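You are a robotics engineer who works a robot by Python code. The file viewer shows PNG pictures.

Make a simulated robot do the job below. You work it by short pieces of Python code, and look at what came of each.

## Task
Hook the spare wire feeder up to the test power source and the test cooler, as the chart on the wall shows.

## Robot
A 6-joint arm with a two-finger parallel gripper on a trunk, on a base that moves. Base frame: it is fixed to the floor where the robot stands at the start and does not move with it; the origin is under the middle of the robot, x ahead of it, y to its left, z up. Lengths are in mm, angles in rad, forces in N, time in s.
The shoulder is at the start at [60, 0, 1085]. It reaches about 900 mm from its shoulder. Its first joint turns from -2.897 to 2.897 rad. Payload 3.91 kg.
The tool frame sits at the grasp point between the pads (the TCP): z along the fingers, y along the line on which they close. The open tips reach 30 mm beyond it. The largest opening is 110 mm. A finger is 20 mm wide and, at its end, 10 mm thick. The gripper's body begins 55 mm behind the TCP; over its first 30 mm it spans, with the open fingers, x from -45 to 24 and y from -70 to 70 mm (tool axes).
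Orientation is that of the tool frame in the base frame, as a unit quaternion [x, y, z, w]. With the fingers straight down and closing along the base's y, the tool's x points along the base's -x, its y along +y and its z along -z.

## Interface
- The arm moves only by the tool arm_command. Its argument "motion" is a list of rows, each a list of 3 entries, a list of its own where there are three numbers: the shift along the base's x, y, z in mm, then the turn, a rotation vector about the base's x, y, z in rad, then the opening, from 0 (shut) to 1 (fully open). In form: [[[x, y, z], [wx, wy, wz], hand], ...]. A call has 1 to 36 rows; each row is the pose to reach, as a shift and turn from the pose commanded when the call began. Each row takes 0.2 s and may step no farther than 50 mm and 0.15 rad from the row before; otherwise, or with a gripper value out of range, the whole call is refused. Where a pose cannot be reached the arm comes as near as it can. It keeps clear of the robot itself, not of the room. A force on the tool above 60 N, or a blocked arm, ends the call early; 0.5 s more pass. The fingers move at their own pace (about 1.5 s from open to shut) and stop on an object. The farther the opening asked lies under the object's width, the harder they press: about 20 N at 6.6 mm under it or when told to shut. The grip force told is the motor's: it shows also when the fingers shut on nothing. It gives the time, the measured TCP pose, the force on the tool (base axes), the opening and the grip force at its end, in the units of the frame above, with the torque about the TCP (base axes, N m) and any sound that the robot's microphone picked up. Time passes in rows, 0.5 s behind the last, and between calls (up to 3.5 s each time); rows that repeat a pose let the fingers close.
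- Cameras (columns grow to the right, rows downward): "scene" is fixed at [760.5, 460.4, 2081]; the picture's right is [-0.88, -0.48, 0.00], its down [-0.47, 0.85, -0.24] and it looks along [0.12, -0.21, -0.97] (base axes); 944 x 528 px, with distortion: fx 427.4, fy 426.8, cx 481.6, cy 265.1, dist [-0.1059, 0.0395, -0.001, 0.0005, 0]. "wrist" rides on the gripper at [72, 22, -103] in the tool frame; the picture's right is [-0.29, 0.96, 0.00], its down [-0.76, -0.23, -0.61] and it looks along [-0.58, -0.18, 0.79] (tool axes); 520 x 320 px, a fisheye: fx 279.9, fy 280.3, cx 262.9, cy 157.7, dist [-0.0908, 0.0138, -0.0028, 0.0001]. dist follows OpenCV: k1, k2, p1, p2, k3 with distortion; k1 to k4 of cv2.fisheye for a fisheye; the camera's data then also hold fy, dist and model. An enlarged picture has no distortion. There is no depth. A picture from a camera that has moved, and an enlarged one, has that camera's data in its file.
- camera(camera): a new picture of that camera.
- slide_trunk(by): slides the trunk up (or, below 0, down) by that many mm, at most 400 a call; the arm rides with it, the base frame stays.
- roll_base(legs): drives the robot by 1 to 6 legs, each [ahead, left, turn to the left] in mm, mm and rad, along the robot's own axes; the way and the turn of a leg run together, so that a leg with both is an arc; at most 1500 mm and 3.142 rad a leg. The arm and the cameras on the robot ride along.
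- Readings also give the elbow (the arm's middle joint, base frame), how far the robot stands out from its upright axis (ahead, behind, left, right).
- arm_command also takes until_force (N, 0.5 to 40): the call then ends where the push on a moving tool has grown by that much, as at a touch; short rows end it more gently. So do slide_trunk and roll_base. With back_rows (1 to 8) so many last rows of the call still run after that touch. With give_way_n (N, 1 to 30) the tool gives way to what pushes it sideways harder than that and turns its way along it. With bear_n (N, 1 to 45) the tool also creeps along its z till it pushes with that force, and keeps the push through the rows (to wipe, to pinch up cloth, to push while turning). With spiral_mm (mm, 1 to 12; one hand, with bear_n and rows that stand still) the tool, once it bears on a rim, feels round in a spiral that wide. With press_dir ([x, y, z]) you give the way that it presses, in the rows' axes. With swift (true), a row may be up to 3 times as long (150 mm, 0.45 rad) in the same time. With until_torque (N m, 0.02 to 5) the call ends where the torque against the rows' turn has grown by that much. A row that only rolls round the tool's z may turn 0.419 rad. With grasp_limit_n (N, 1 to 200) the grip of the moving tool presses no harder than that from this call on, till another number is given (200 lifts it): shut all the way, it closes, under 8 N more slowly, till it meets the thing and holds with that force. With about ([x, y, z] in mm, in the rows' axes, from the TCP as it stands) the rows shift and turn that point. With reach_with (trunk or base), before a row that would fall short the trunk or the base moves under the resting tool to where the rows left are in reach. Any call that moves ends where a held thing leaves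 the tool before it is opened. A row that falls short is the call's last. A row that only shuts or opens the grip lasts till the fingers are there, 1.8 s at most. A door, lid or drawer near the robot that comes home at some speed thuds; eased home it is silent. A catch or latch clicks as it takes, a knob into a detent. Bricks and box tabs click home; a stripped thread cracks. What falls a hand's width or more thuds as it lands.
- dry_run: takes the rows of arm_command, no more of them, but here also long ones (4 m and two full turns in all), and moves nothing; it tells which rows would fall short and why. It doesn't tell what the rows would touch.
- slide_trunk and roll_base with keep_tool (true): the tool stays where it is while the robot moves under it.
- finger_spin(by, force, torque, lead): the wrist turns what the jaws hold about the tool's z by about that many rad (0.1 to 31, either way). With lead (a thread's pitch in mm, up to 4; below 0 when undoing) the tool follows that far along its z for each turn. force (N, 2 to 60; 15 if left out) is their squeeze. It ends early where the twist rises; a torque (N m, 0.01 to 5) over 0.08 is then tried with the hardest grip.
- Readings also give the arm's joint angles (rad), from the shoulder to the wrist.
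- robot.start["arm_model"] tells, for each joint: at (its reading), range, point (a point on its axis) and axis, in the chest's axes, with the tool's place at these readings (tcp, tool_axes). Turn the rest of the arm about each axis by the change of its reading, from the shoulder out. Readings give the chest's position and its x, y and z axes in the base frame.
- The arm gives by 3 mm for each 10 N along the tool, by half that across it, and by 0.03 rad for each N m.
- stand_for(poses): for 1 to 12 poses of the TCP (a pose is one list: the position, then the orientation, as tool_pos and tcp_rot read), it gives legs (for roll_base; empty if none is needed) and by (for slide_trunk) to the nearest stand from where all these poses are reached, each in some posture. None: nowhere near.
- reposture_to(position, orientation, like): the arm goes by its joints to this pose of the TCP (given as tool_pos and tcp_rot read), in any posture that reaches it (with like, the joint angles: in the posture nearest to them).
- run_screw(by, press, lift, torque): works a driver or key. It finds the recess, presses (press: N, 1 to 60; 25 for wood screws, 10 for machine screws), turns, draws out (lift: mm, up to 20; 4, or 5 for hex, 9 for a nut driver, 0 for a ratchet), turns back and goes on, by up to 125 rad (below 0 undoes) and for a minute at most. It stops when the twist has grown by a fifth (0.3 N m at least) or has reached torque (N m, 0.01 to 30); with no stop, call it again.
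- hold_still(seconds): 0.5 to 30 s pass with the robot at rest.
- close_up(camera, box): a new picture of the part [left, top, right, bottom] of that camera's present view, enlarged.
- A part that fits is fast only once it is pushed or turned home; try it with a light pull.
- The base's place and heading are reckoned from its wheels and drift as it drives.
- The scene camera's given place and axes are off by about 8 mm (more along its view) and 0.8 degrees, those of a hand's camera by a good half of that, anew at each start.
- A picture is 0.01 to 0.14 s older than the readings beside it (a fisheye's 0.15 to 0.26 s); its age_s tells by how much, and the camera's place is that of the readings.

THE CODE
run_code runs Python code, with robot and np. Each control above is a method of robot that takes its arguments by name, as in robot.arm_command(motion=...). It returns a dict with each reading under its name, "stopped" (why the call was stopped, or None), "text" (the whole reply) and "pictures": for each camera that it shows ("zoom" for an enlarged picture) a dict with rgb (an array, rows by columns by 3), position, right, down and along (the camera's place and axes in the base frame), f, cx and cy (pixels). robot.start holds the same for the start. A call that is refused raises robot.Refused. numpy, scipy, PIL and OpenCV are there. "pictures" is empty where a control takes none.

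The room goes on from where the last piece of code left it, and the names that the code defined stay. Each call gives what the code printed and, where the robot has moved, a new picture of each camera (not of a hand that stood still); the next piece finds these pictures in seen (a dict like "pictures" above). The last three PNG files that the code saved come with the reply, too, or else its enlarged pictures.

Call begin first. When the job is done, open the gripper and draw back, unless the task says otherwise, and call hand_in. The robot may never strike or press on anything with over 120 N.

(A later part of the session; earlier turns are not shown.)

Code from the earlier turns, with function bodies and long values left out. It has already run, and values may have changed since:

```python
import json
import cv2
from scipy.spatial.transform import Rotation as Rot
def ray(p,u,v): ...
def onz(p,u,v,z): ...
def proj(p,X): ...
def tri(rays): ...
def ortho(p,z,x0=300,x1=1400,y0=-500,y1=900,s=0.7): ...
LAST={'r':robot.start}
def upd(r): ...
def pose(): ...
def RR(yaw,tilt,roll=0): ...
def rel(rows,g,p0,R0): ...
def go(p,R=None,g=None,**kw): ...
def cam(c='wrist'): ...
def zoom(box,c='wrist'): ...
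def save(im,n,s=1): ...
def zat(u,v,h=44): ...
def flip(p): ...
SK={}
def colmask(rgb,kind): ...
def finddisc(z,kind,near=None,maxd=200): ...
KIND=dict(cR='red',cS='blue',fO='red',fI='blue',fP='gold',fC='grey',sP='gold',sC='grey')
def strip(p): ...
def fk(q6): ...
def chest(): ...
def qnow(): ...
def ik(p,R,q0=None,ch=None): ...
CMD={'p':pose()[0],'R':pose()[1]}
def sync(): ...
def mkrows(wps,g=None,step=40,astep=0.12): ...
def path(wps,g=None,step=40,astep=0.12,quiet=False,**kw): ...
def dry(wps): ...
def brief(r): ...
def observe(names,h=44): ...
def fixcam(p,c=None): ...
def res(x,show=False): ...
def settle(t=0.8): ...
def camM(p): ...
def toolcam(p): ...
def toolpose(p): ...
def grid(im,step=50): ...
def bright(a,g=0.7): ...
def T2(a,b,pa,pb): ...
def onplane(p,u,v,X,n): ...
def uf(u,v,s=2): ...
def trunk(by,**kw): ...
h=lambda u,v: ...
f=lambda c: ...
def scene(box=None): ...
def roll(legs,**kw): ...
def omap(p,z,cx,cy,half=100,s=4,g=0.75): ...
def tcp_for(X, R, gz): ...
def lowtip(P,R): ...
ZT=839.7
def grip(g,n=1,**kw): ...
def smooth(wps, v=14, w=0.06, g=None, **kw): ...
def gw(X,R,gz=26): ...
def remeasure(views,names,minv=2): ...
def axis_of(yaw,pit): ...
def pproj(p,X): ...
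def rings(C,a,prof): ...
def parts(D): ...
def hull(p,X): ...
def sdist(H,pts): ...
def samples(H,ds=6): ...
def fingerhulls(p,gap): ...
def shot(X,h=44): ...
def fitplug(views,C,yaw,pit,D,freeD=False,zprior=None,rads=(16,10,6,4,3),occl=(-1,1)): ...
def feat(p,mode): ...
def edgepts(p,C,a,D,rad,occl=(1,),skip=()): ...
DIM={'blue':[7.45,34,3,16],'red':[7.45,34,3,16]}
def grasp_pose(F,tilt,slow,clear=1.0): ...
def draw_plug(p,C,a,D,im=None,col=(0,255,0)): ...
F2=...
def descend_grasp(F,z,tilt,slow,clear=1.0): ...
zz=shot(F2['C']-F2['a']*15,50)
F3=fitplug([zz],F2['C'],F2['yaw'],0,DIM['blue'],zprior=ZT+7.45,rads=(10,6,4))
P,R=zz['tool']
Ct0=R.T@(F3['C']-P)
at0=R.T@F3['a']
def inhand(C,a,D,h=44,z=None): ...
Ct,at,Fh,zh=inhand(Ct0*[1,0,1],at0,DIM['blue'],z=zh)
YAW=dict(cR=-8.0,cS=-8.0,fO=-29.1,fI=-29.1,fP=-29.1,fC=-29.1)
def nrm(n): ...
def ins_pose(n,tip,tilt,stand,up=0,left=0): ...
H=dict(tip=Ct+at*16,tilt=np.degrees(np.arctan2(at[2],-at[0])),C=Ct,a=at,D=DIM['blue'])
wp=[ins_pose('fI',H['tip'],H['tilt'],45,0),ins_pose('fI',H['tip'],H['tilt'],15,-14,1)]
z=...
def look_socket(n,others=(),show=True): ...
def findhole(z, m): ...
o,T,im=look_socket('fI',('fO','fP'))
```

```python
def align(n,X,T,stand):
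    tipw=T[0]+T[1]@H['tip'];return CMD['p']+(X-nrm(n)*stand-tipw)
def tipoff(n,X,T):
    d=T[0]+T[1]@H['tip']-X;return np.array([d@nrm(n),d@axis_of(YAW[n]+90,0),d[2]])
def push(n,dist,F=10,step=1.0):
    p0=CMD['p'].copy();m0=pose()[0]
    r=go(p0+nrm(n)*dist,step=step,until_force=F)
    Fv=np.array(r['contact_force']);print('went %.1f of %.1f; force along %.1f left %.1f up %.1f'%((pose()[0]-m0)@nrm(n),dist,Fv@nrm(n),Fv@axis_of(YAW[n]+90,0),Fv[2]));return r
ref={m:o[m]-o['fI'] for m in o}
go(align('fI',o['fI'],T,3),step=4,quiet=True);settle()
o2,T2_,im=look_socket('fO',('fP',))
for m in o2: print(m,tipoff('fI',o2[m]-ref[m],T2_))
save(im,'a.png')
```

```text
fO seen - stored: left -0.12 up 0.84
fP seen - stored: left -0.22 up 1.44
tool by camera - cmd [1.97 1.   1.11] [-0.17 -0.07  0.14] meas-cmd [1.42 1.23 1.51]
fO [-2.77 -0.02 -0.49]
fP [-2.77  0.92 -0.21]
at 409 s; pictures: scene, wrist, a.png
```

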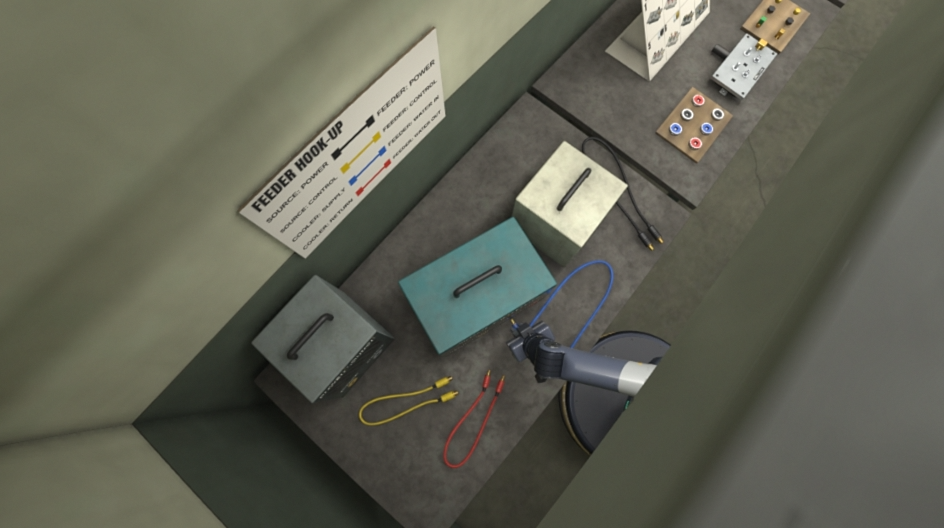

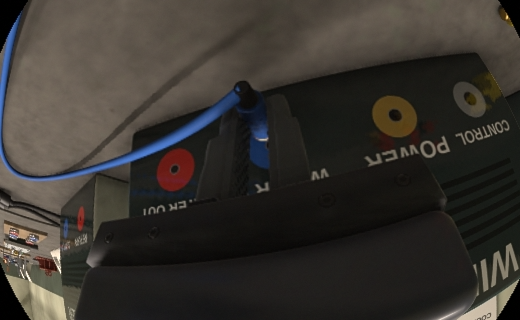

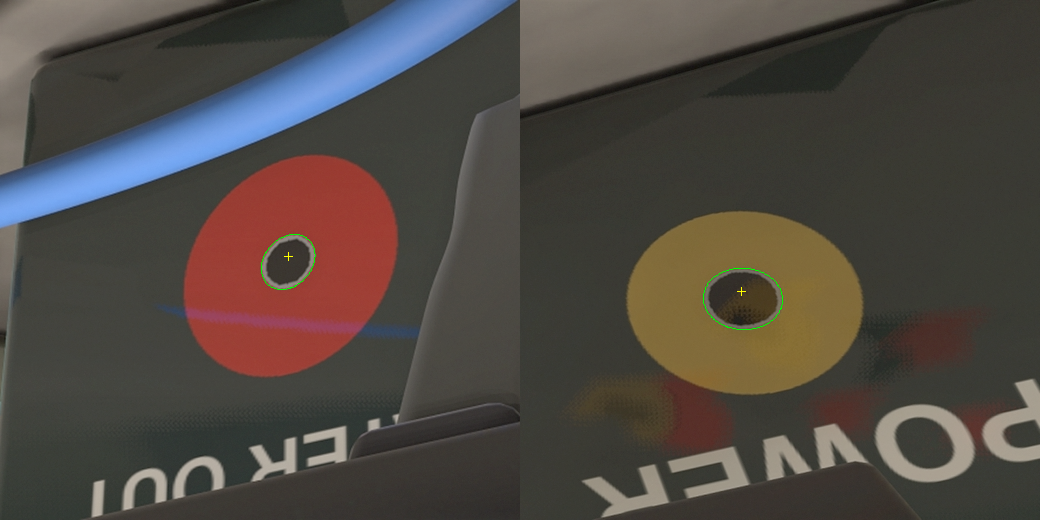

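```python
go(CMD['p']-axis_of(YAW['fI']+90,0)*0.4+[0,0,0.3],quiet=True)
r=push('fI',21,8,0.8)
r=settle(0.6);brief(r)
z=shot(SK['fI'],50);print(tipoff('fI',o['fI'],z['tool']));save(bright(z['rgb']),'a.png')
```

```text
t 415.1 pos [716.7, 304.3, 914.1] yaw -28.7 tilt 27.1 yz 0.000 F [-2.9, 2.1, 1.2] T [0.04, 0.0, 0.05] gap 13.5 gf 20.0 q [-0.246, 0.564, 0.0, 1.349, -0.401, 0.911, 0.946] STOP: stopped in row 24: the force on the tool changed by as much as was asked; the commanded pose now lies on the row's line, as far along as the tool got
   >> stopped in row 24: the force on the tool changed by as much as was asked; the commanded pose now lies on the row's line, as far along as the tool got
went 14.2 of 21.0; force along -3.6 left 0.4 up 1.2
t 415.7 pos [716.7, 304.3, 914.1] yaw -28.7 tilt 27.1 yz 0.000 F [-1.7, 2.6, 1.0] T [0.01, -0.03, 0.08] gap 13.5 gf 20.7 q [-0.246, 0.564, 0.0, 1.349, -0.401, 0.911, 0.946] STOP: None
   >> mean force: [-1.39, 2.86, 1.23]
[10.77 -0.37 -0.55]
at 416 s; pictures: scene, wrist, a.png
```

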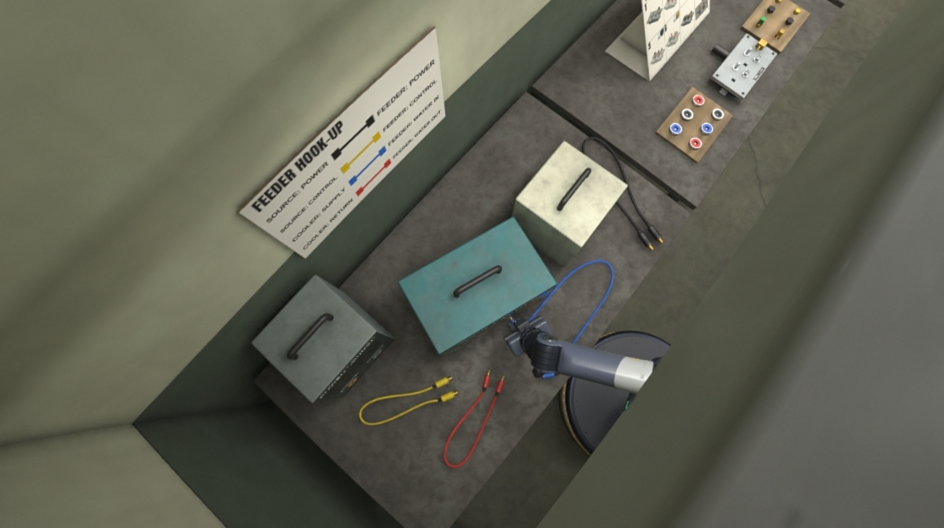

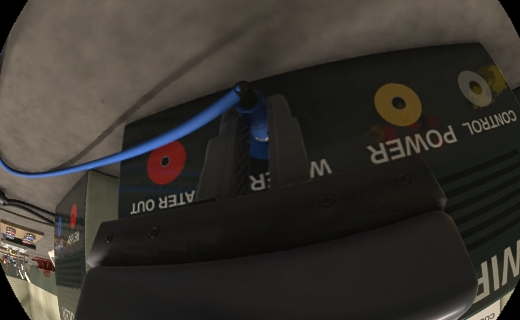

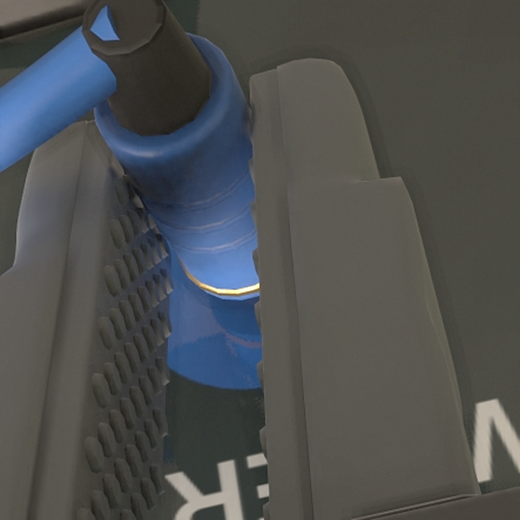

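```python
r=push('fI',10,18,0.6)
r=settle(0.6);brief(r)
z=shot(SK['fI'],50);print(tipoff('fI',o['fI'],z['tool']));
S=scene([480,300,640,420])
save(np.hstack([bright(z['rgb']),S['rgb'][:520]]),'a.png')
```

```text
t 419.2 pos [720.7, 302.7, 915.1] yaw -29.4 tilt 26.9 yz 0.002 F [-10.5, 6.9, 0.9] T [0.17, 0.21, 0.02] gap 13.5 gf 20.3 q [-0.237, 0.576, 0.0, 1.326, -0.394, 0.92, 0.939] STOP: None
   >> heard: snap
went 4.3 of 10.0; force along -12.5 left 0.9 up 0.9
t 419.8 pos [720.8, 302.7, 915.1] yaw -29.4 tilt 26.9 yz 0.000 F [-10.1, 6.6, 0.5] T [0.1, 0.19, 0.07] gap 13.5 gf 19.6 q [-0.237, 0.576, 0.0, 1.326, -0.394, 0.92, 0.939] STOP: None
   >> mean force: [-9.67, 6.71, 0.99]
[16.77 -0.47  0.88]
at 420 s; pictures: scene, wrist, a.png
```

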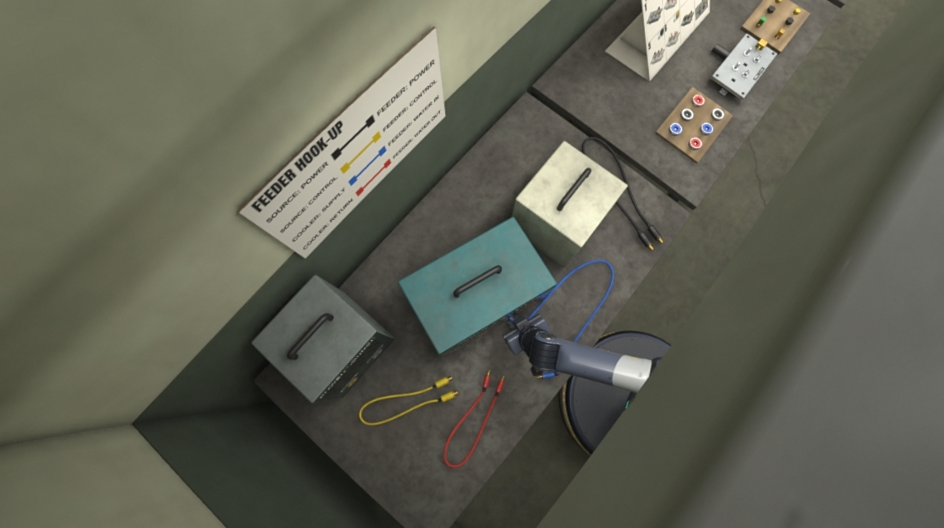

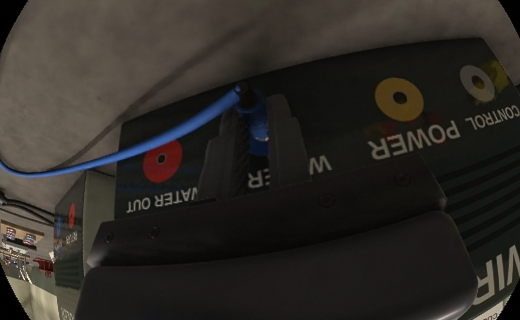

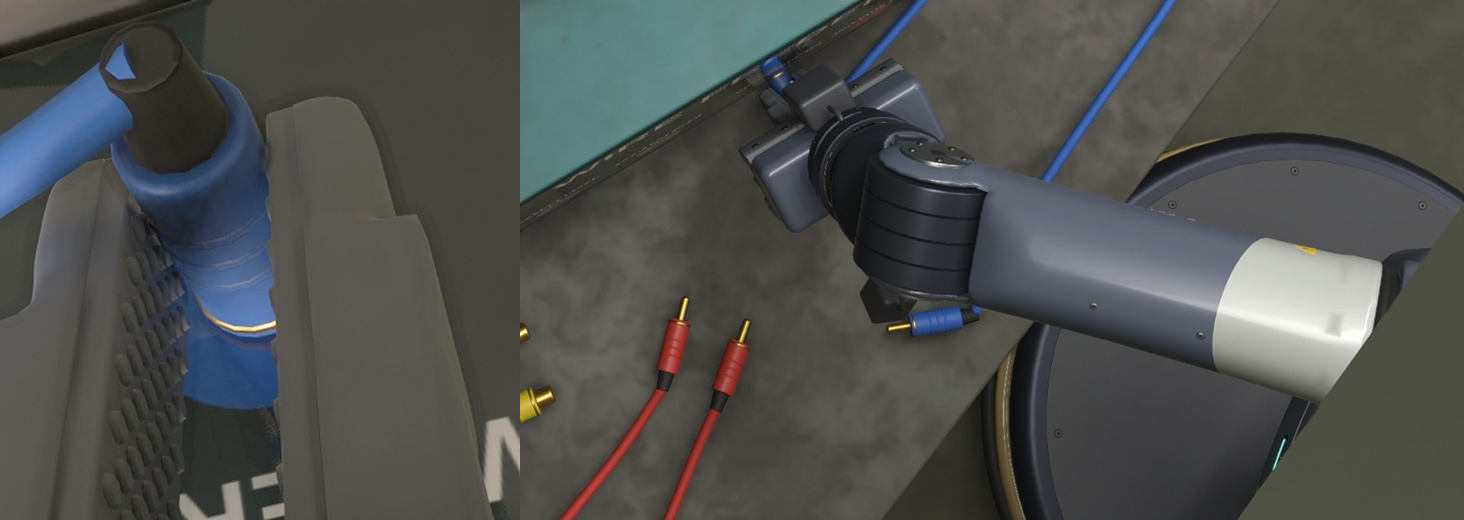

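```python
def Fal(n):
    r=settle(0.6);l=[x for x in r['text'].split('\n') if x.startswith('mean force')][0];Fv=np.array(json.loads(l.split(':')[1]))
    return np.array([Fv@nrm(n),Fv@axis_of(YAW[n]+90,0),Fv[2]])
def pulltest(n,target=3.0):
    out=[]
    for i in range(10):
        f=Fal(n);out.append((round(float(f[0]),1),round(float(pose()[0]@nrm(n)-SK[n]@nrm(n)),1)))
        if f[0]>target-0.7: break
        d=np.clip((target-f[0])*0.22,0.4,2.5);go(CMD['p']-nrm(n)*d,step=1,quiet=True)
        if len(out)>1 and out[0][1]-out[-1][1]>4: print('SLIDES OUT');break
    print('pull (force, place)',out,f)
    go(CMD['p']+nrm(n)*max(0,f[0]+1)*0.25,step=1,quiet=True)
def release(n,dia,extra=9):
    grip((dia+extra)/110,3)
    go(CMD['p']-CMD['R'][:,2]*12+[0,0,14],step=5,quiet=True)
    go(CMD['p']-nrm(n)*25+[0,0,45],step=15,quiet=True)
pulltest('fI')
release('fI',15)
go(CMD['p']+[-20,-60,40],RR(-10,25),g=0.5);settle()
S=scene([480,280,640,400]);save(grid(S['rgb']),'a.png')
```

```text
pull (force, place) [(-11.7, -30.5), (-7.5, -30.6), (-2.5, -30.8), (0.7, -30.8), (1.2, -30.8), (3.0, -30.4)] [2.97 2.15 1.47]
t 427.2 pos [720.4, 301.8, 914.0] yaw -29.2 tilt 27.2 yz -0.006 F [-0.1, 0.1, -0.5] T [-0.02, -0.01, 0.02] gap 23.7 gf 0.1 q [-0.243, 0.572, 0.0, 1.337, -0.41, 0.916, 0.949] STOP: None
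   >> mean force: [0.37, 0.35, -0.22]
t 431.2 pos [674.1, 256.8, 1024.0] yaw -10.5 tilt 25.3 yz -0.000 F [-0.6, -0.8, -0.2] T [0.01, 0.0, -0.01] gap 55.0 gf 0.0 q [-0.093, 0.314, 0.0, 1.347, -0.133, 1.056, 0.314] STOP: None
at 432 s; pictures: scene, wrist, a.png
```

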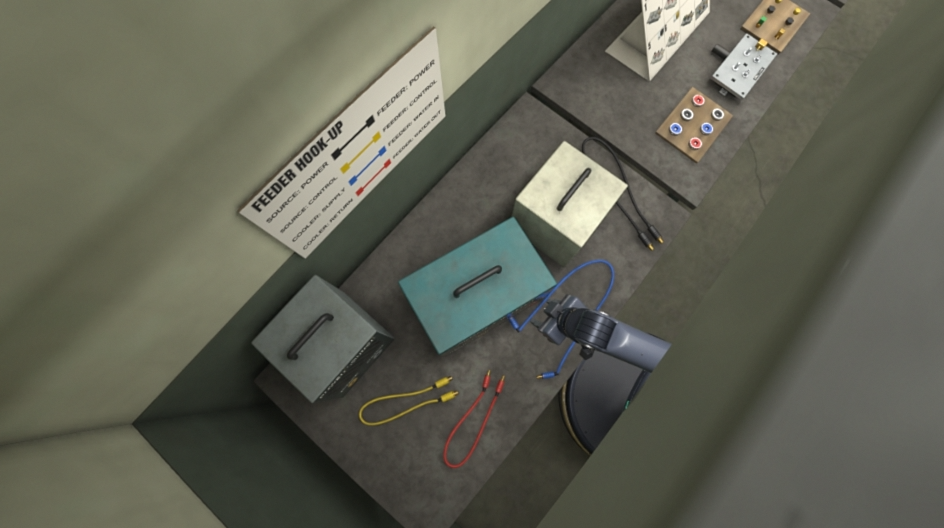

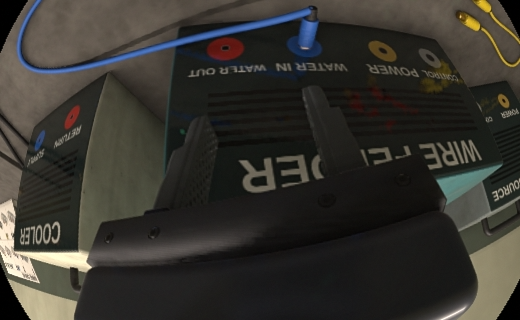

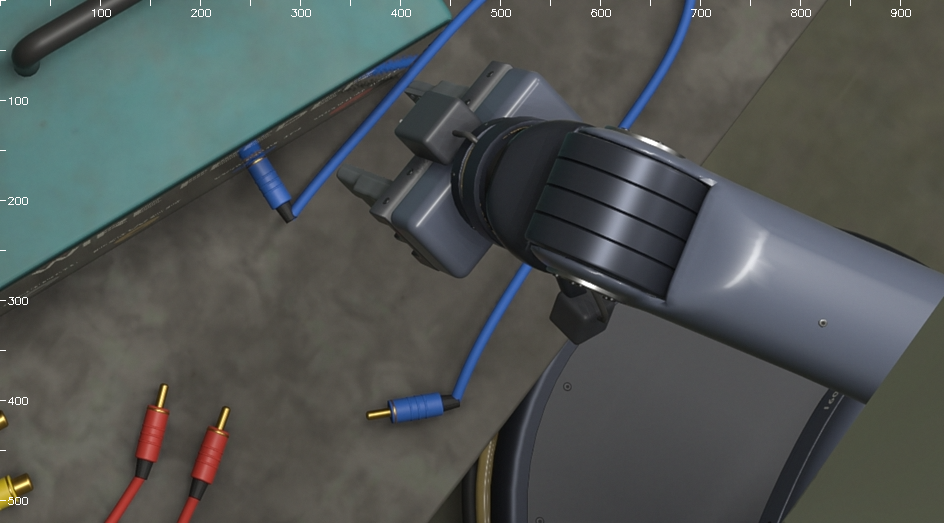

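```python
def guess(S,shp,tlp,D):
    zc=ZT+D[0];C=onz(S,*shp,zc);t=onz(S,*tlp,zc);d=C-t
    return dict(C=C,yaw=float(np.degrees(np.arctan2(d[1],d[0]))),pit=0.,a=d/np.linalg.norm(d),D=np.array(D,float))
def refine_guess(F,z,kind):
    # shift the guess so that the coloured body's centroid matches
    a=cv2.GaussianBlur(z['rgb'],(0,0),1.5);m=colmask(a,kind).astype(np.float32)
    Hh=hull(z,rings(F['C'],F['a'],parts(F['D'])['body']));T=np.zeros((520,520),np.uint8);cv2.fillConvexPoly(T,np.round(Hh).astype(np.int32),1)
    T2=cv2.dilate(T,np.ones((15,15),np.uint8));K=T.astype(np.float32)*1.5-T2*0.5
    pad=110;sc=cv2.matchTemplate(cv2.copyMakeBorder(m,pad,pad,pad,pad,cv2.BORDER_CONSTANT,value=0),K.astype(np.float32),cv2.TM_CCORR)
    j,i=np.unravel_index(sc.argmax(),sc.shape);c=proj(z,F['C'])[0]
    G_=dict(F);G_['C']=onz(z,c[0]+i-pad,c[1]+j-pad,F['C'][2]);print('shift',G_['C']-F['C']);return G_
def hover(F,kind,tilt,slow,gap,via=(),hh=24):
    Pg,Rg=grasp_pose(F,tilt,slow)
    wp=list(via)+[(Pg+[0,0,90],Rg),(Pg+[0,0,hh],Rg)]
    if not dry(wp+[(Pg,Rg)]): return None,None
    path(wp,g=gap/110,quiet=True);settle();z=shot(F['C']-F['a']*12,55)
    G_=refine_guess(F,z,kind) if kind else F
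    F2=fitplug([z],G_['C'],F['yaw'],F['pit'],F['D'],zprior=F['C'][2],rads=(16,10,6,4,3))
    return F2,z
Fo=guess(S,(389,411),(457,401),DIM['blue']);print(Fo)
F2,z=hover(Fo,'blue',28,-25,30)
save(F2['im'],'a.png');brief(LAST['r'])
```

```text
{'C': array([589.28, 380.74, 847.15]), 'yaw': 38.08159019666972, 'pit': 0.0, 'a': array([0.79, 0.62, 0.  ]), 'D': array([ 7.45, 34.  ,  3.  , 16.  ])}
dry: every row is in reach
shift [0.33 2.19 0.  ]
shoulder [588.33 382.64 847.05] yaw 39.1 pitch 0.3 D [ 7.45 34.    3.   16.  ] cam shifts [0.05 0.07 0.09]
t 435.2 pos [565.3, 362.2, 897.2] yaw 37.6 tilt 28.2 yz 0.003 F [0.2, 0.1, 0.3] T [-0.01, 0.01, -0.02] gap 29.7 gf 0.0 q [-0.213, 0.222, 0.0, 1.892, 0.368, 0.611, -0.702] STOP: None
   >> mean force: [-0.18, 0.04, -0.36]
at 435 s; pictures: scene, wrist, a.png
```

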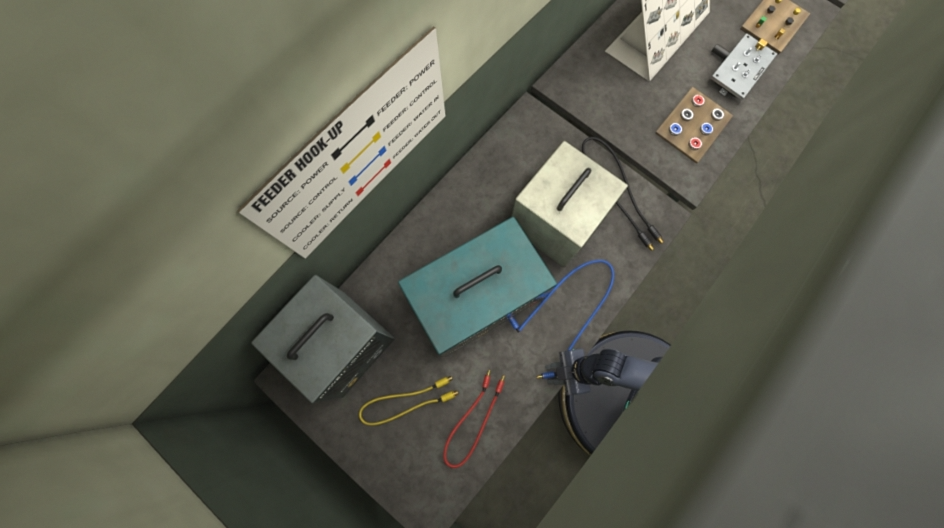

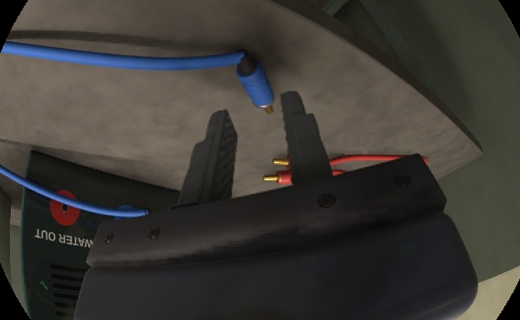

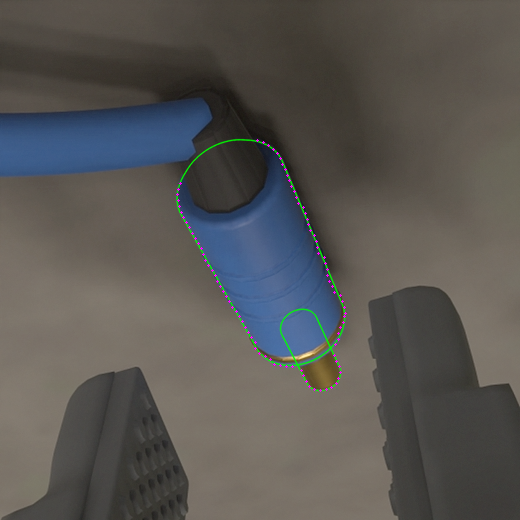

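```python
def take(F2,z,tilt,slow,lift=35,clear=1.0):
    D=F2['D'];r=descend_grasp(F2,z,tilt,slow,clear)
    settle(0.5);zz=shot(F2['C']-F2['a']*15,50);F3=fitplug([zz],F2['C'],F2['yaw'],F2['pit'],D,zprior=F2['C'][2],rads=(10,6,4))
    P,R=zz['tool'];Ct0=R.T@(F3['C']-P);at0=R.T@F3['a'];print('before closing',Ct0,'tip',Ct0+at0*D[3],'tilt %.1f'%np.degrees(np.arctan2(at0[2],-at0[0])))
    grip(0,3)
    go(CMD['p']+[0,0,lift],step=8,quiet=True);settle()
    Ct,at,Fh,zh=inhand(Ct0*[1,0,1],at0*[1,0,1],D)
    H.clear();H.update(tip=Ct+at*D[3],tilt=np.degrees(np.arctan2(at[2],-at[0])),C=Ct,a=at,D=D)
    save(np.hstack([F3['im'],Fh['im']]),'a.png')
take(F2,z,28,-25)
wp=[([540,300,1100],RR(25,28)),([480,100,1330],RR(0,35))]
if dry(wp): smooth(wp,14,0.06);settle(1)
```

```text
t 438.4 pos [565.1, 364.0, 872.7] yaw 39.1 tilt 28.0 yz -0.004 F [0.6, -0.6, 0.6] T [0.01, -0.04, 0.02] gap 29.7 gf 0.2 q [-0.218, 0.271, 0.0, 1.92, 0.414, 0.541, -0.778] STOP: None
shoulder [589.14 381.92 846.65] yaw 39.1 pitch 0.0 D [ 7.45 34.    3.   16.  ] cam shifts [0.23 0.4  0.4 ]
before closing [-14.99   0.3   36.56] tip [-29.11   0.32  44.08] tilt 28.1
t 440.1 pos [565.4, 364.5, 872.3] yaw 39.1 tilt 28.0 yz -0.006 F [0.3, 0.2, -0.4] T [0.01, 0.0, -0.01] gap 14.0 gf 20.1 q [-0.22, 0.272, 0.0, 1.92, 0.412, 0.541, -0.777] STOP: None
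   >> mean force: [0.26, 0.11, -0.16]
shoulder [589.69 381.14 880.9 ] yaw 39.0 pitch 0.9 D [ 7.45 34.    3.   16.  ] cam shifts [0.07 0.11 0.03]
in hand: shoulder [-14.72  -0.57  36.6 ] tip [-28.96  -0.58  43.88] tilt 27.1 side -0.0
dry: every row is in reach
t 453.7 pos [481.0, 100.1, 1330.7] yaw -0.4 tilt 34.9 yz 0.002 F [-0.3, -0.3, -1.0] T [0.01, 0.02, 0.02] gap 14.0 gf 20.3 q [0.611, 0.016, 0.0, 0.757, 0.347, 1.829, -0.421] STOP: None
at 455 s; pictures: scene, wrist, a.png
```

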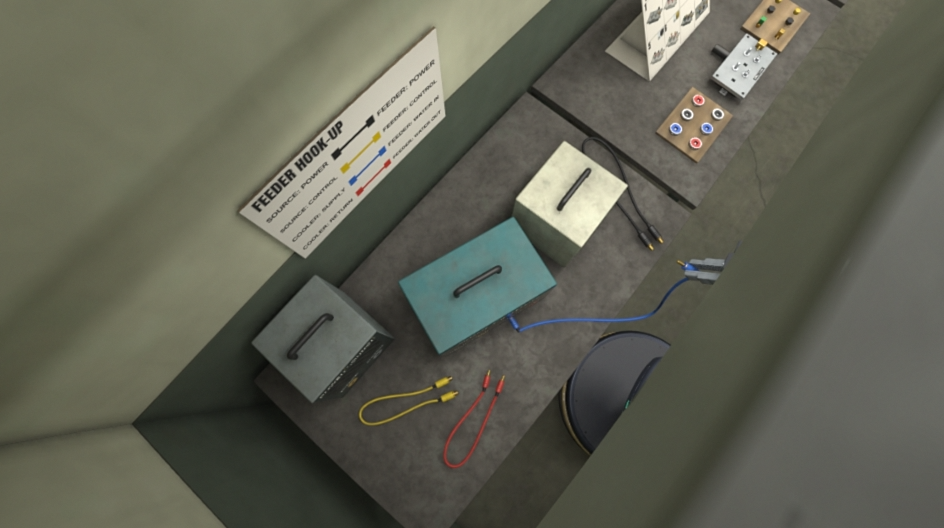

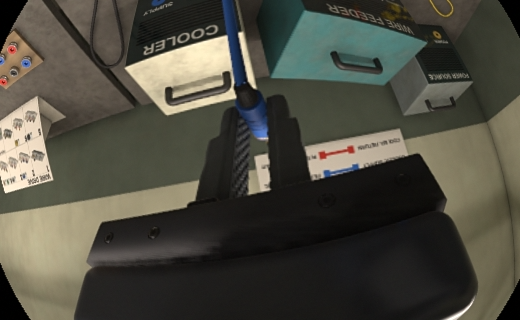

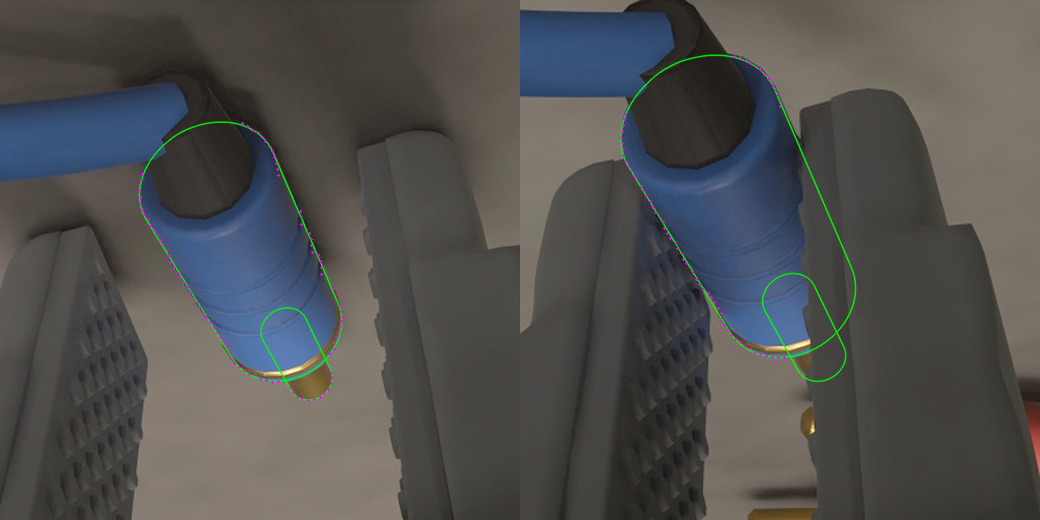

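```python
wp=[([440,10,1170],RR(-5,30)),([440,-30,1000],RR(-8,27))]
if dry(wp): smooth(wp,12,0.06);settle(1)
S=scene([490,200,740,400]);save(S['rgb'],'a.png')
```

```text
dry: every row is in reach
t 463.9 pos [440.6, -31.6, 1000.0] yaw -8.5 tilt 27.2 yz -0.001 F [0.4, 0.1, -0.1] T [0.0, 0.0, 0.01] gap 14.0 gf 20.3 q [0.96, 0.033, 0.0, 1.738, 0.389, 1.061, -0.951] STOP: None
at 465 s; pictures: scene, wrist, a.png
```

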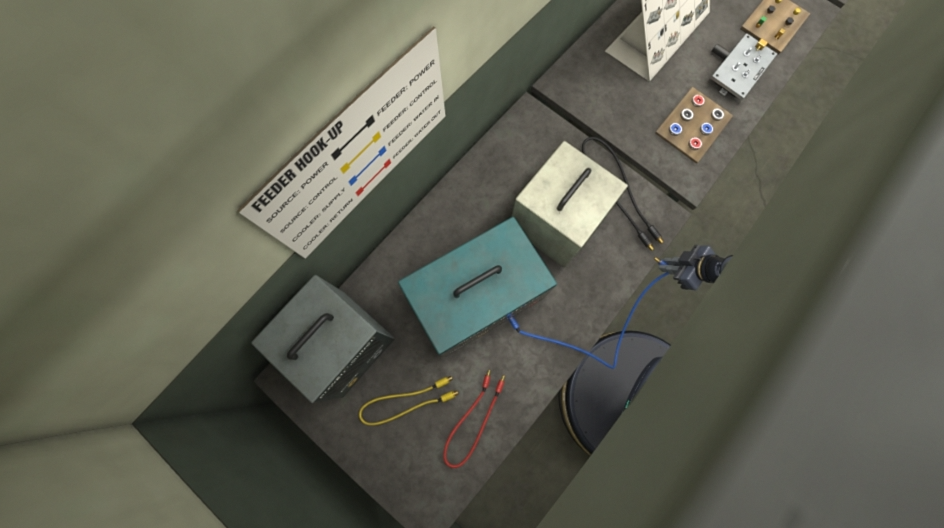

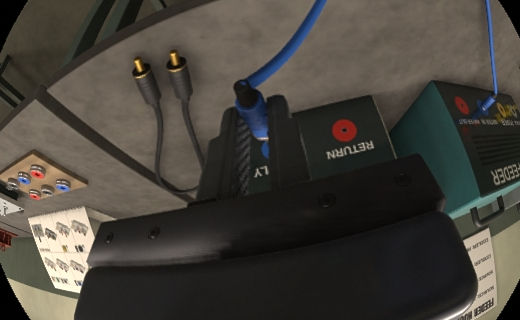

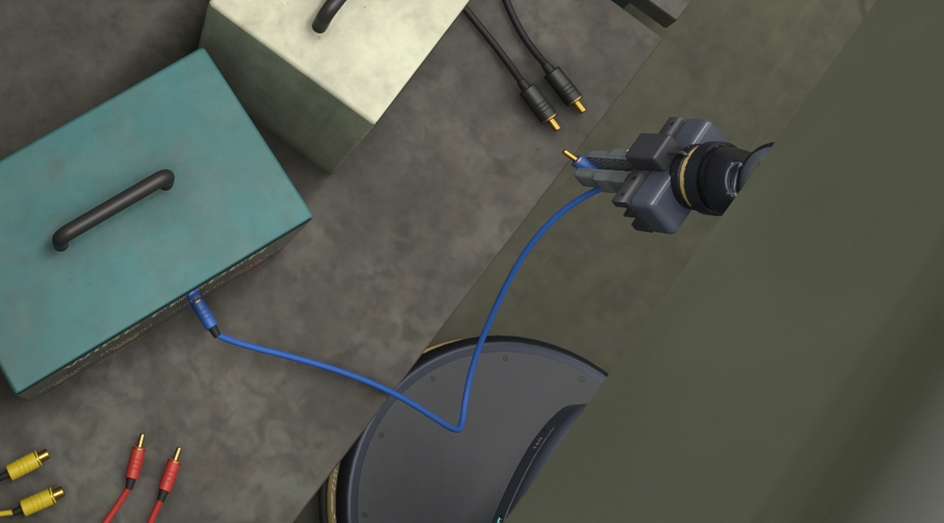

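```python
def prelook(n,others,via=(),up=-14,left=9,stand=15,v=10):
    wp=list(via)+[ins_pose(n,H['tip'],H['tilt'],50,10),ins_pose(n,H['tip'],H['tilt'],stand,up,left)]
    if not dry(wp+[ins_pose(n,H['tip'],H['tilt'],-18)]): return None,None
    r=smooth(wp,v,0.06);settle()
    o,T,im=look_socket(n,others)
    Ct,at,Fh,zh=inhand(H['C'],H['a'],H['D']);print('tip change',Ct+at*H['D'][3]-H['tip'])
    save(np.hstack([im,Fh['im']]),'a.png');return o,T
o,T=prelook('cS',('cR',))
```

```text
dry: every row is in reach
t 471.3 pos [598.1, -69.6, 899.8] yaw -8.5 tilt 27.2 yz -0.001 F [-0.2, -0.6, 0.2] T [0.02, 0.01, 0.0] gap 14.0 gf 19.9 q [0.714, 0.494, 0.0, 1.504, 0.361, 0.766, -0.782] STOP: None
cS seen - stored: left -0.69 up 0.83
cR seen - stored: left 1.18 up 1.34
tool by camera - cmd [-0.65  0.38  0.49] [-0.02 -0.21 -0.55] meas-cmd [-0.06 -0.86 -0.52]
shoulder [627.05 -73.14 875.07] yaw -8.2 pitch 1.2 D [ 7.45 34.    3.   16.  ] cam shifts [0.   0.15 0.03]
in hand: shoulder [-14.89  -0.34  36.42] tip [-29.26  -0.23  43.46] tilt 26.1 side 0.4
tip change [-0.3   0.34 -0.42]
at 472 s; pictures: scene, wrist, a.png
```

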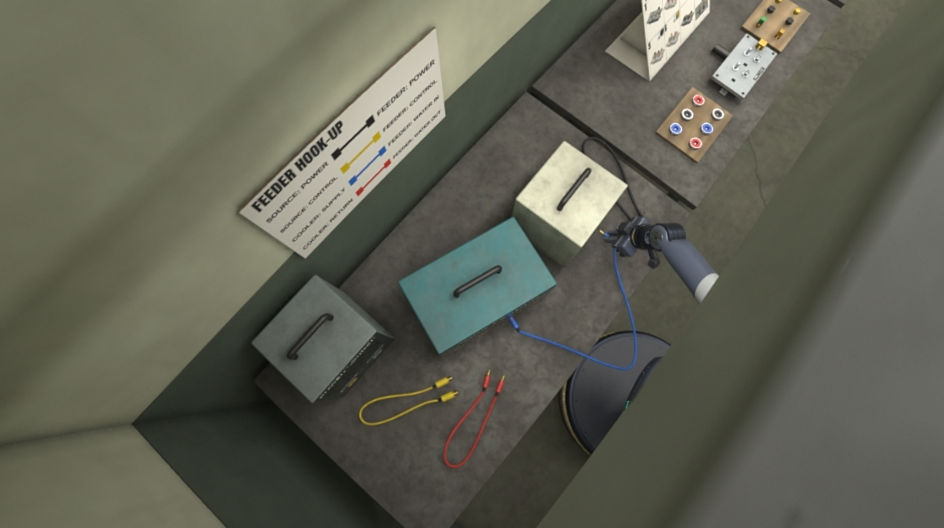

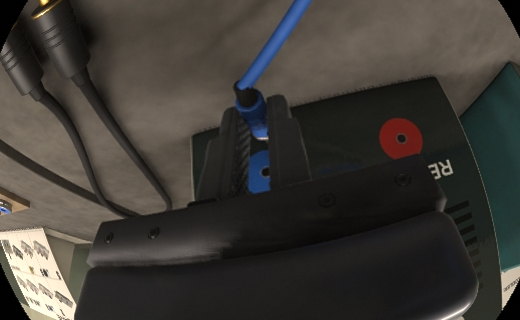

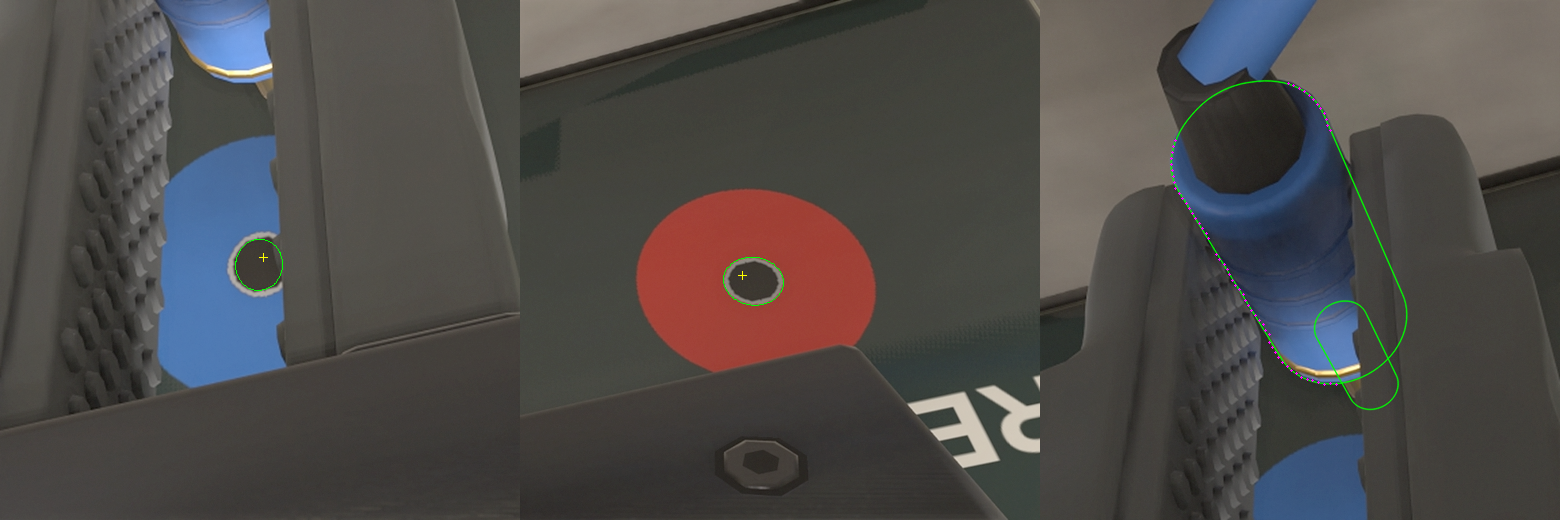

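```python
def insert(n,X,T,F1=8,F2=18):
    Lp=H['D'][3]
    go(align(n,X,T,3),step=4,quiet=True);settle(0.6)
    r=push(n,Lp+5,F1,0.8);heard=r['text']
    settle(0.6);z=shot(SK[n],50);d=tipoff(n,X,z['tool']);print('tip depth, left, up',d)
    if d[0]>4 :
        if 'snap' not in heard or d[0]<Lp-1.5:
            r=push(n,Lp-d[0]+5.5,F2,0.6);heard+=r['text']
            settle(0.6);z=shot(SK[n],50);d=tipoff(n,X,z['tool']);print('tip depth, left, up',d)
    save(bright(z['rgb']),'a.png');return 'snap' in heard,d
X=o['cS']+axis_of(YAW['cS']+90,0)*0.35
ok,d=insert('cS',X,T);print(ok)
```

```text
t 478.8 pos [623.0, -80.9, 914.7] yaw -8.4 tilt 27.2 yz 0.000 F [-2.4, 0.6, 0.3] T [0.01, -0.01, 0.01] gap 14.0 gf 19.4 q [0.702, 0.539, 0.0, 1.386, 0.332, 0.831, -0.733] STOP: stopped in row 20: the force on the tool changed by as much as was asked; the commanded pose now lies on the row's line, as far along as the tool got
   >> stopped in row 20: the force on the tool changed by as much as was asked; the commanded pose now lies on the row's line, as far along as the tool got
went 13.4 of 21.0; force along -2.5 left 0.3 up 0.3
tip depth, left, up [ 9.94 -1.07  0.76]
t 483.6 pos [627.3, -82.3, 916.0] yaw -8.3 tilt 26.4 yz 0.001 F [-17.2, 3.6, 2.0] T [0.06, 0.29, 0.07] gap 14.0 gf 19.9 q [0.691, 0.559, 0.0, 1.353, 0.314, 0.853, -0.707] STOP: None
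   >> heard: snap
went 4.5 of 11.6; force along -17.5 left 1.2 up 2.0
tip depth, left, up [15.26 -0.64  0.24]
True
at 484 s; pictures: scene, wrist, a.png
```

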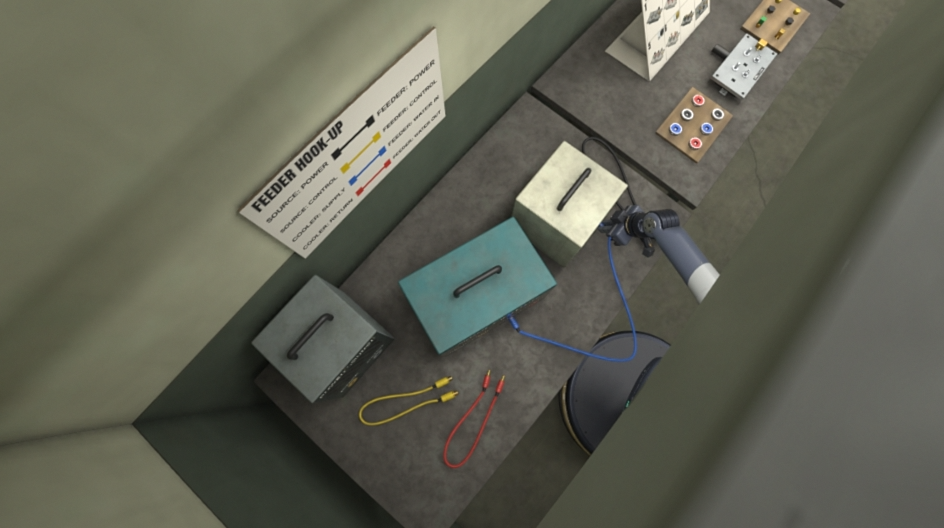

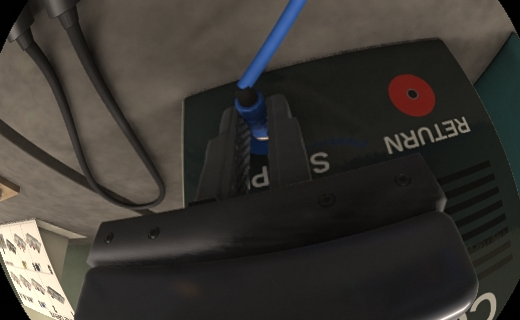

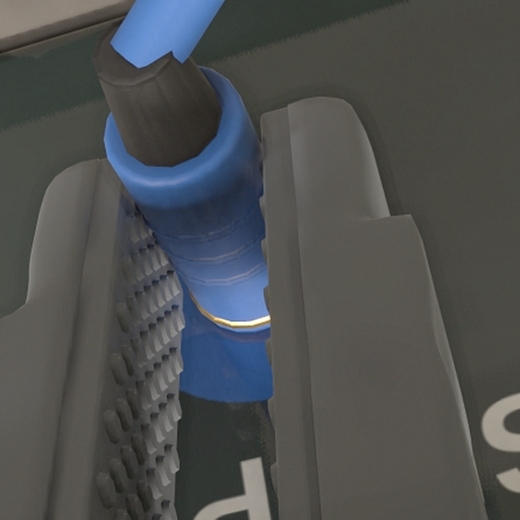

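```python
pulltest('cS');release('cS',15)
path([([540,0,1050],RR(-10,25)),([560,250,1080],RR(-40,25))],g=0.3);settle()
S=scene([420,340,540,480]);save(grid(S['rgb']),'a.png')
```

```text
pull (force, place) [(-16.8, -29.9), (-10.6, -30.0), (-5.6, -30.1), (2.4, -30.3)] [ 2.4  -0.15 -0.97]
t 490.3 pos [628.0, -83.9, 914.8] yaw -8.4 tilt 27.3 yz 0.000 F [0.4, -0.8, 0.2] T [0.03, -0.01, -0.02] gap 24.1 gf 0.0 q [0.696, 0.553, 0.0, 1.365, 0.328, 0.838, -0.724] STOP: None
   >> mean force: [0.24, 0.33, -0.42]
t 496.1 pos [558.5, 248.8, 1081.1] yaw -40.1 tilt 25.4 yz -0.003 F [0.1, 0.0, 0.0] T [-0.01, 0.01, -0.01] gap 32.6 gf 0.1 q [-0.223, 0.056, 0.0, 1.466, -0.358, 1.358, 0.953] STOP: None
at 497 s; pictures: scene, wrist, a.png
```

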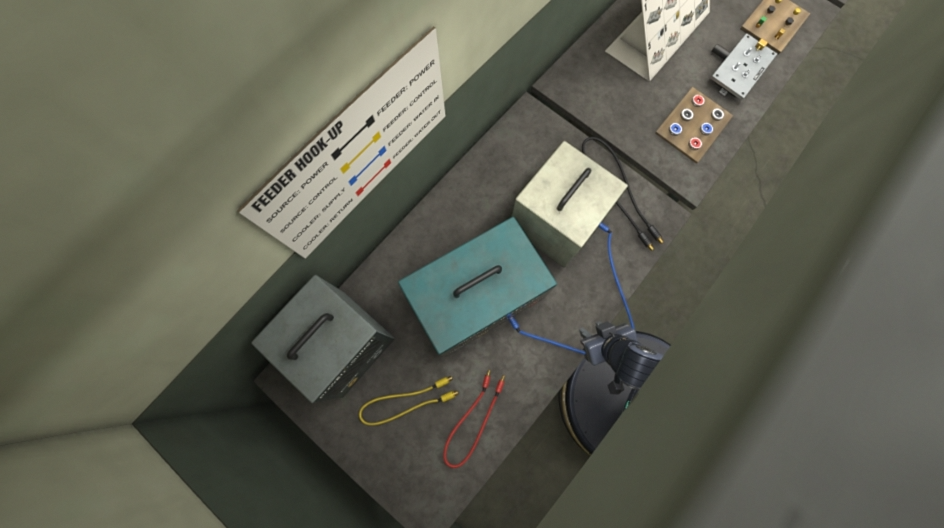

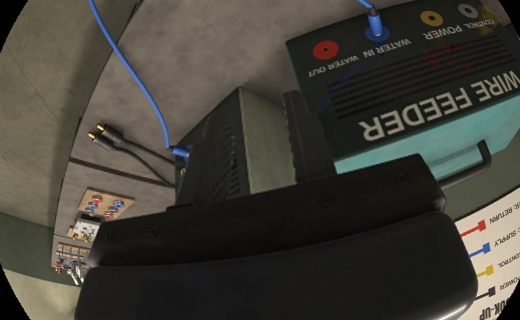

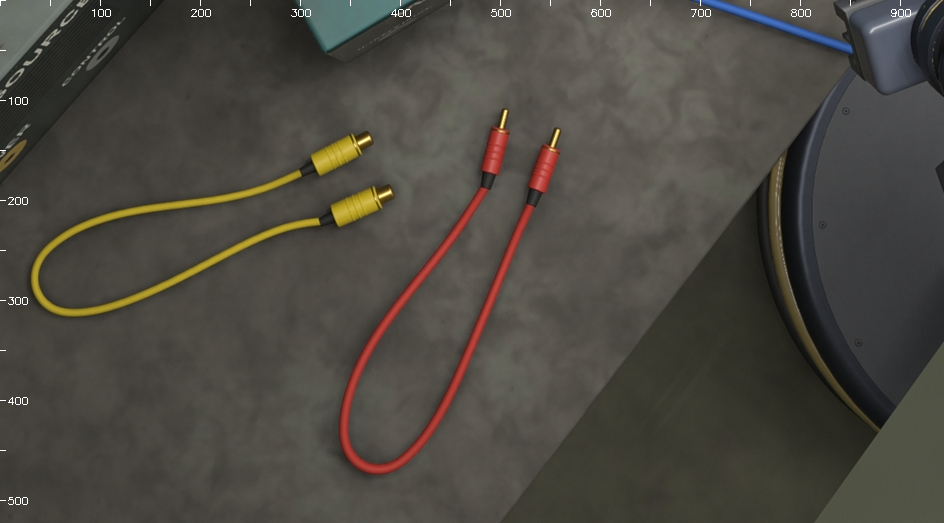

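```python
Fr=guess(S,(501,129),(488,180),DIM['red']);print(Fr)
go([680,465,915],RR(5,25),g=0.9,quiet=True);settle();vs=shot(Fr['C']-Fr['a']*12,50)
Gs=refine_guess(Fr,vs,'red')
Fs=fitplug([vs],Gs['C'],Fr['yaw'],0,DIM['red'],zprior=ZT+7.45)
go([690,470,990],RR(-30,25),g=0.3,quiet=True)
F2,z=hover(Fs,'red',28,-25,28)
F2b=fitplug([z,vs],F2['C'],F2['yaw'],F2['pit'],DIM['red'],freeD=True,rads=(8,5,3))
save(np.hstack([Fs['im'],F2['im']]),'a.png');brief(LAST['r'])
```

```text
{'C': array([721.23, 454.79, 847.15]), 'yaw': -74.90289894108494, 'pit': 0.0, 'a': array([ 0.26, -0.97,  0.  ]), 'D': array([ 7.45, 34.  ,  3.  , 16.  ])}
shift [2.56 0.87 0.  ]
shoulder [720.84 456.47 848.16] yaw -72.4 pitch -5.4 D [ 7.45 34.    3.   16.  ] cam shifts [ 0.3   0.05 -0.33]
dry: every row is in reach
shift [ 2.15 -2.32  0.  ]
shoulder [721.16 458.22 848.6 ] yaw -75.4 pitch -4.0 D [ 7.45 34.    3.   16.  ] cam shifts [ 0.33 -0.04 -0.26]
shoulder [721.7  456.13 847.63] yaw -75.2 pitch -3.1 D [ 7.68 34.34  3.   15.65] cam shifts [ 0.48  0.15  0.34  0.19 -0.02 -0.06]
t 505.1 pos [710.6, 484.5, 895.6] yaw -72.5 tilt 28.3 yz -0.004 F [0.7, 0.0, -0.6] T [-0.02, 0.02, 0.05] gap 28.1 gf 0.1 q [-0.593, 0.965, 0.0, 0.721, -0.469, 1.606, 1.876] STOP: None
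   >> mean force: [0.03, -0.03, 0.12]
at 505 s; pictures: scene, wrist, a.png
```

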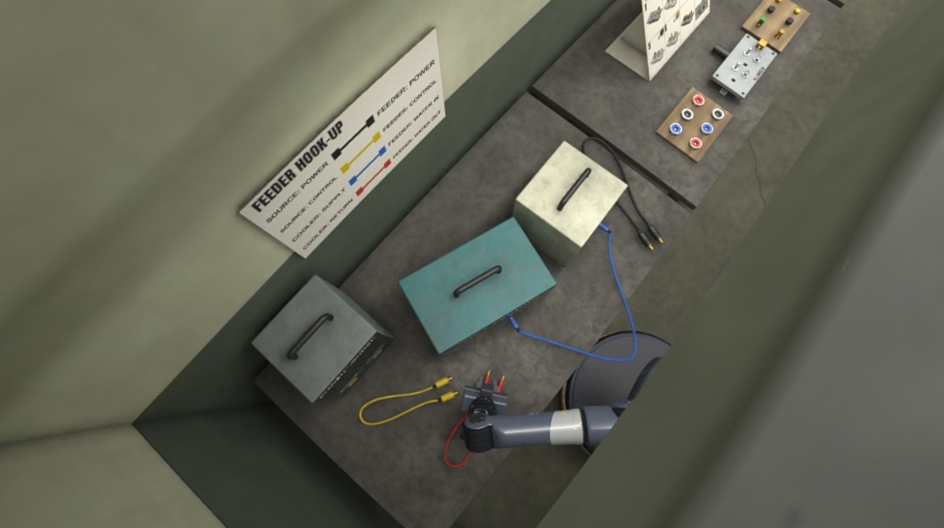

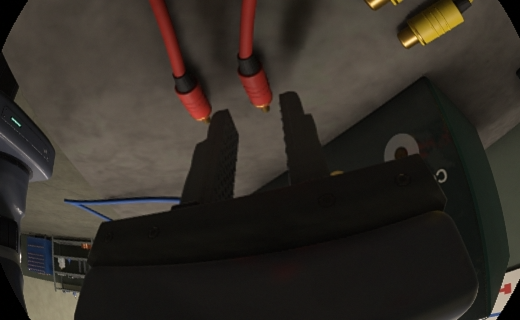

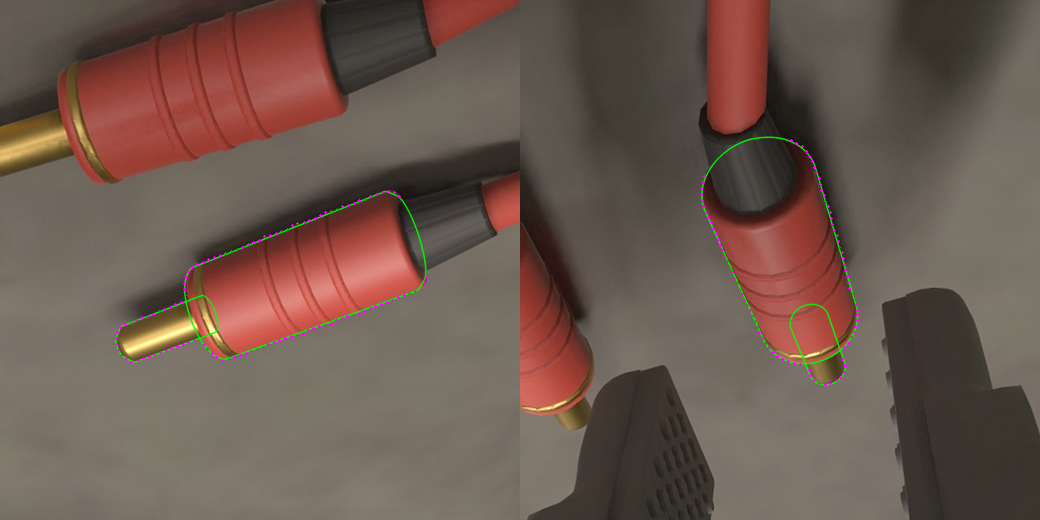

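```python
DIM['red']=[7.6,34,3,16];F2b['D']=np.array(DIM['red'],float)
take(F2b,z,27,-25)
wp=[([690,400,1000],RR(-55,30)),([650,300,990],RR(-35,30))]
if dry(wp): smooth(wp,10,0.06);settle(1)
```

```text
t 508.4 pos [714.2, 485.3, 871.0] yaw -75.0 tilt 27.3 yz -0.001 F [-0.1, 0.0, 0.3] T [0.0, 0.02, 0.0] gap 28.1 gf 0.1 q [-0.585, 1.005, 0.0, 0.716, -0.449, 1.581, 1.925] STOP: None
shoulder [721.96 455.6  847.52] yaw -75.4 pitch -3.4 D [ 7.6 34.   3.  16. ] cam shifts [0.15 0.01 0.1 ]
before closing [-15.39  -1.47  34.47] tip [-29.13  -1.57  42.66] tilt 30.8
t 510.1 pos [713.8, 485.3, 871.4] yaw -75.0 tilt 27.0 yz 0.003 F [-0.8, 0.4, -0.4] T [0.05, -0.02, 0.0] gap 14.0 gf 19.9 q [-0.585, 1.002, 0.0, 0.721, -0.445, 1.576, 1.927] STOP: None
   >> mean force: [-0.09, -0.15, 0.41]
shoulder [722.39 452.7  880.83] yaw -74.6 pitch -0.8 D [ 7.6 34.   3.  16. ] cam shifts [0.07 0.01 0.01]
in hand: shoulder [-17.58  -0.64  38.  ] tip [-31.74  -0.54  45.46] tilt 27.8 side 0.4
dry: every row is in reach
t 519.6 pos [648.7, 299.3, 990.2] yaw -35.0 tilt 30.3 yz -0.003 F [0.3, 0.0, -0.3] T [-0.04, -0.02, -0.02] gap 14.0 gf 19.9 q [-0.311, 0.326, 0.0, 1.459, -0.476, 1.068, 1.091] STOP: None
at 521 s; pictures: scene, wrist, a.png
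```

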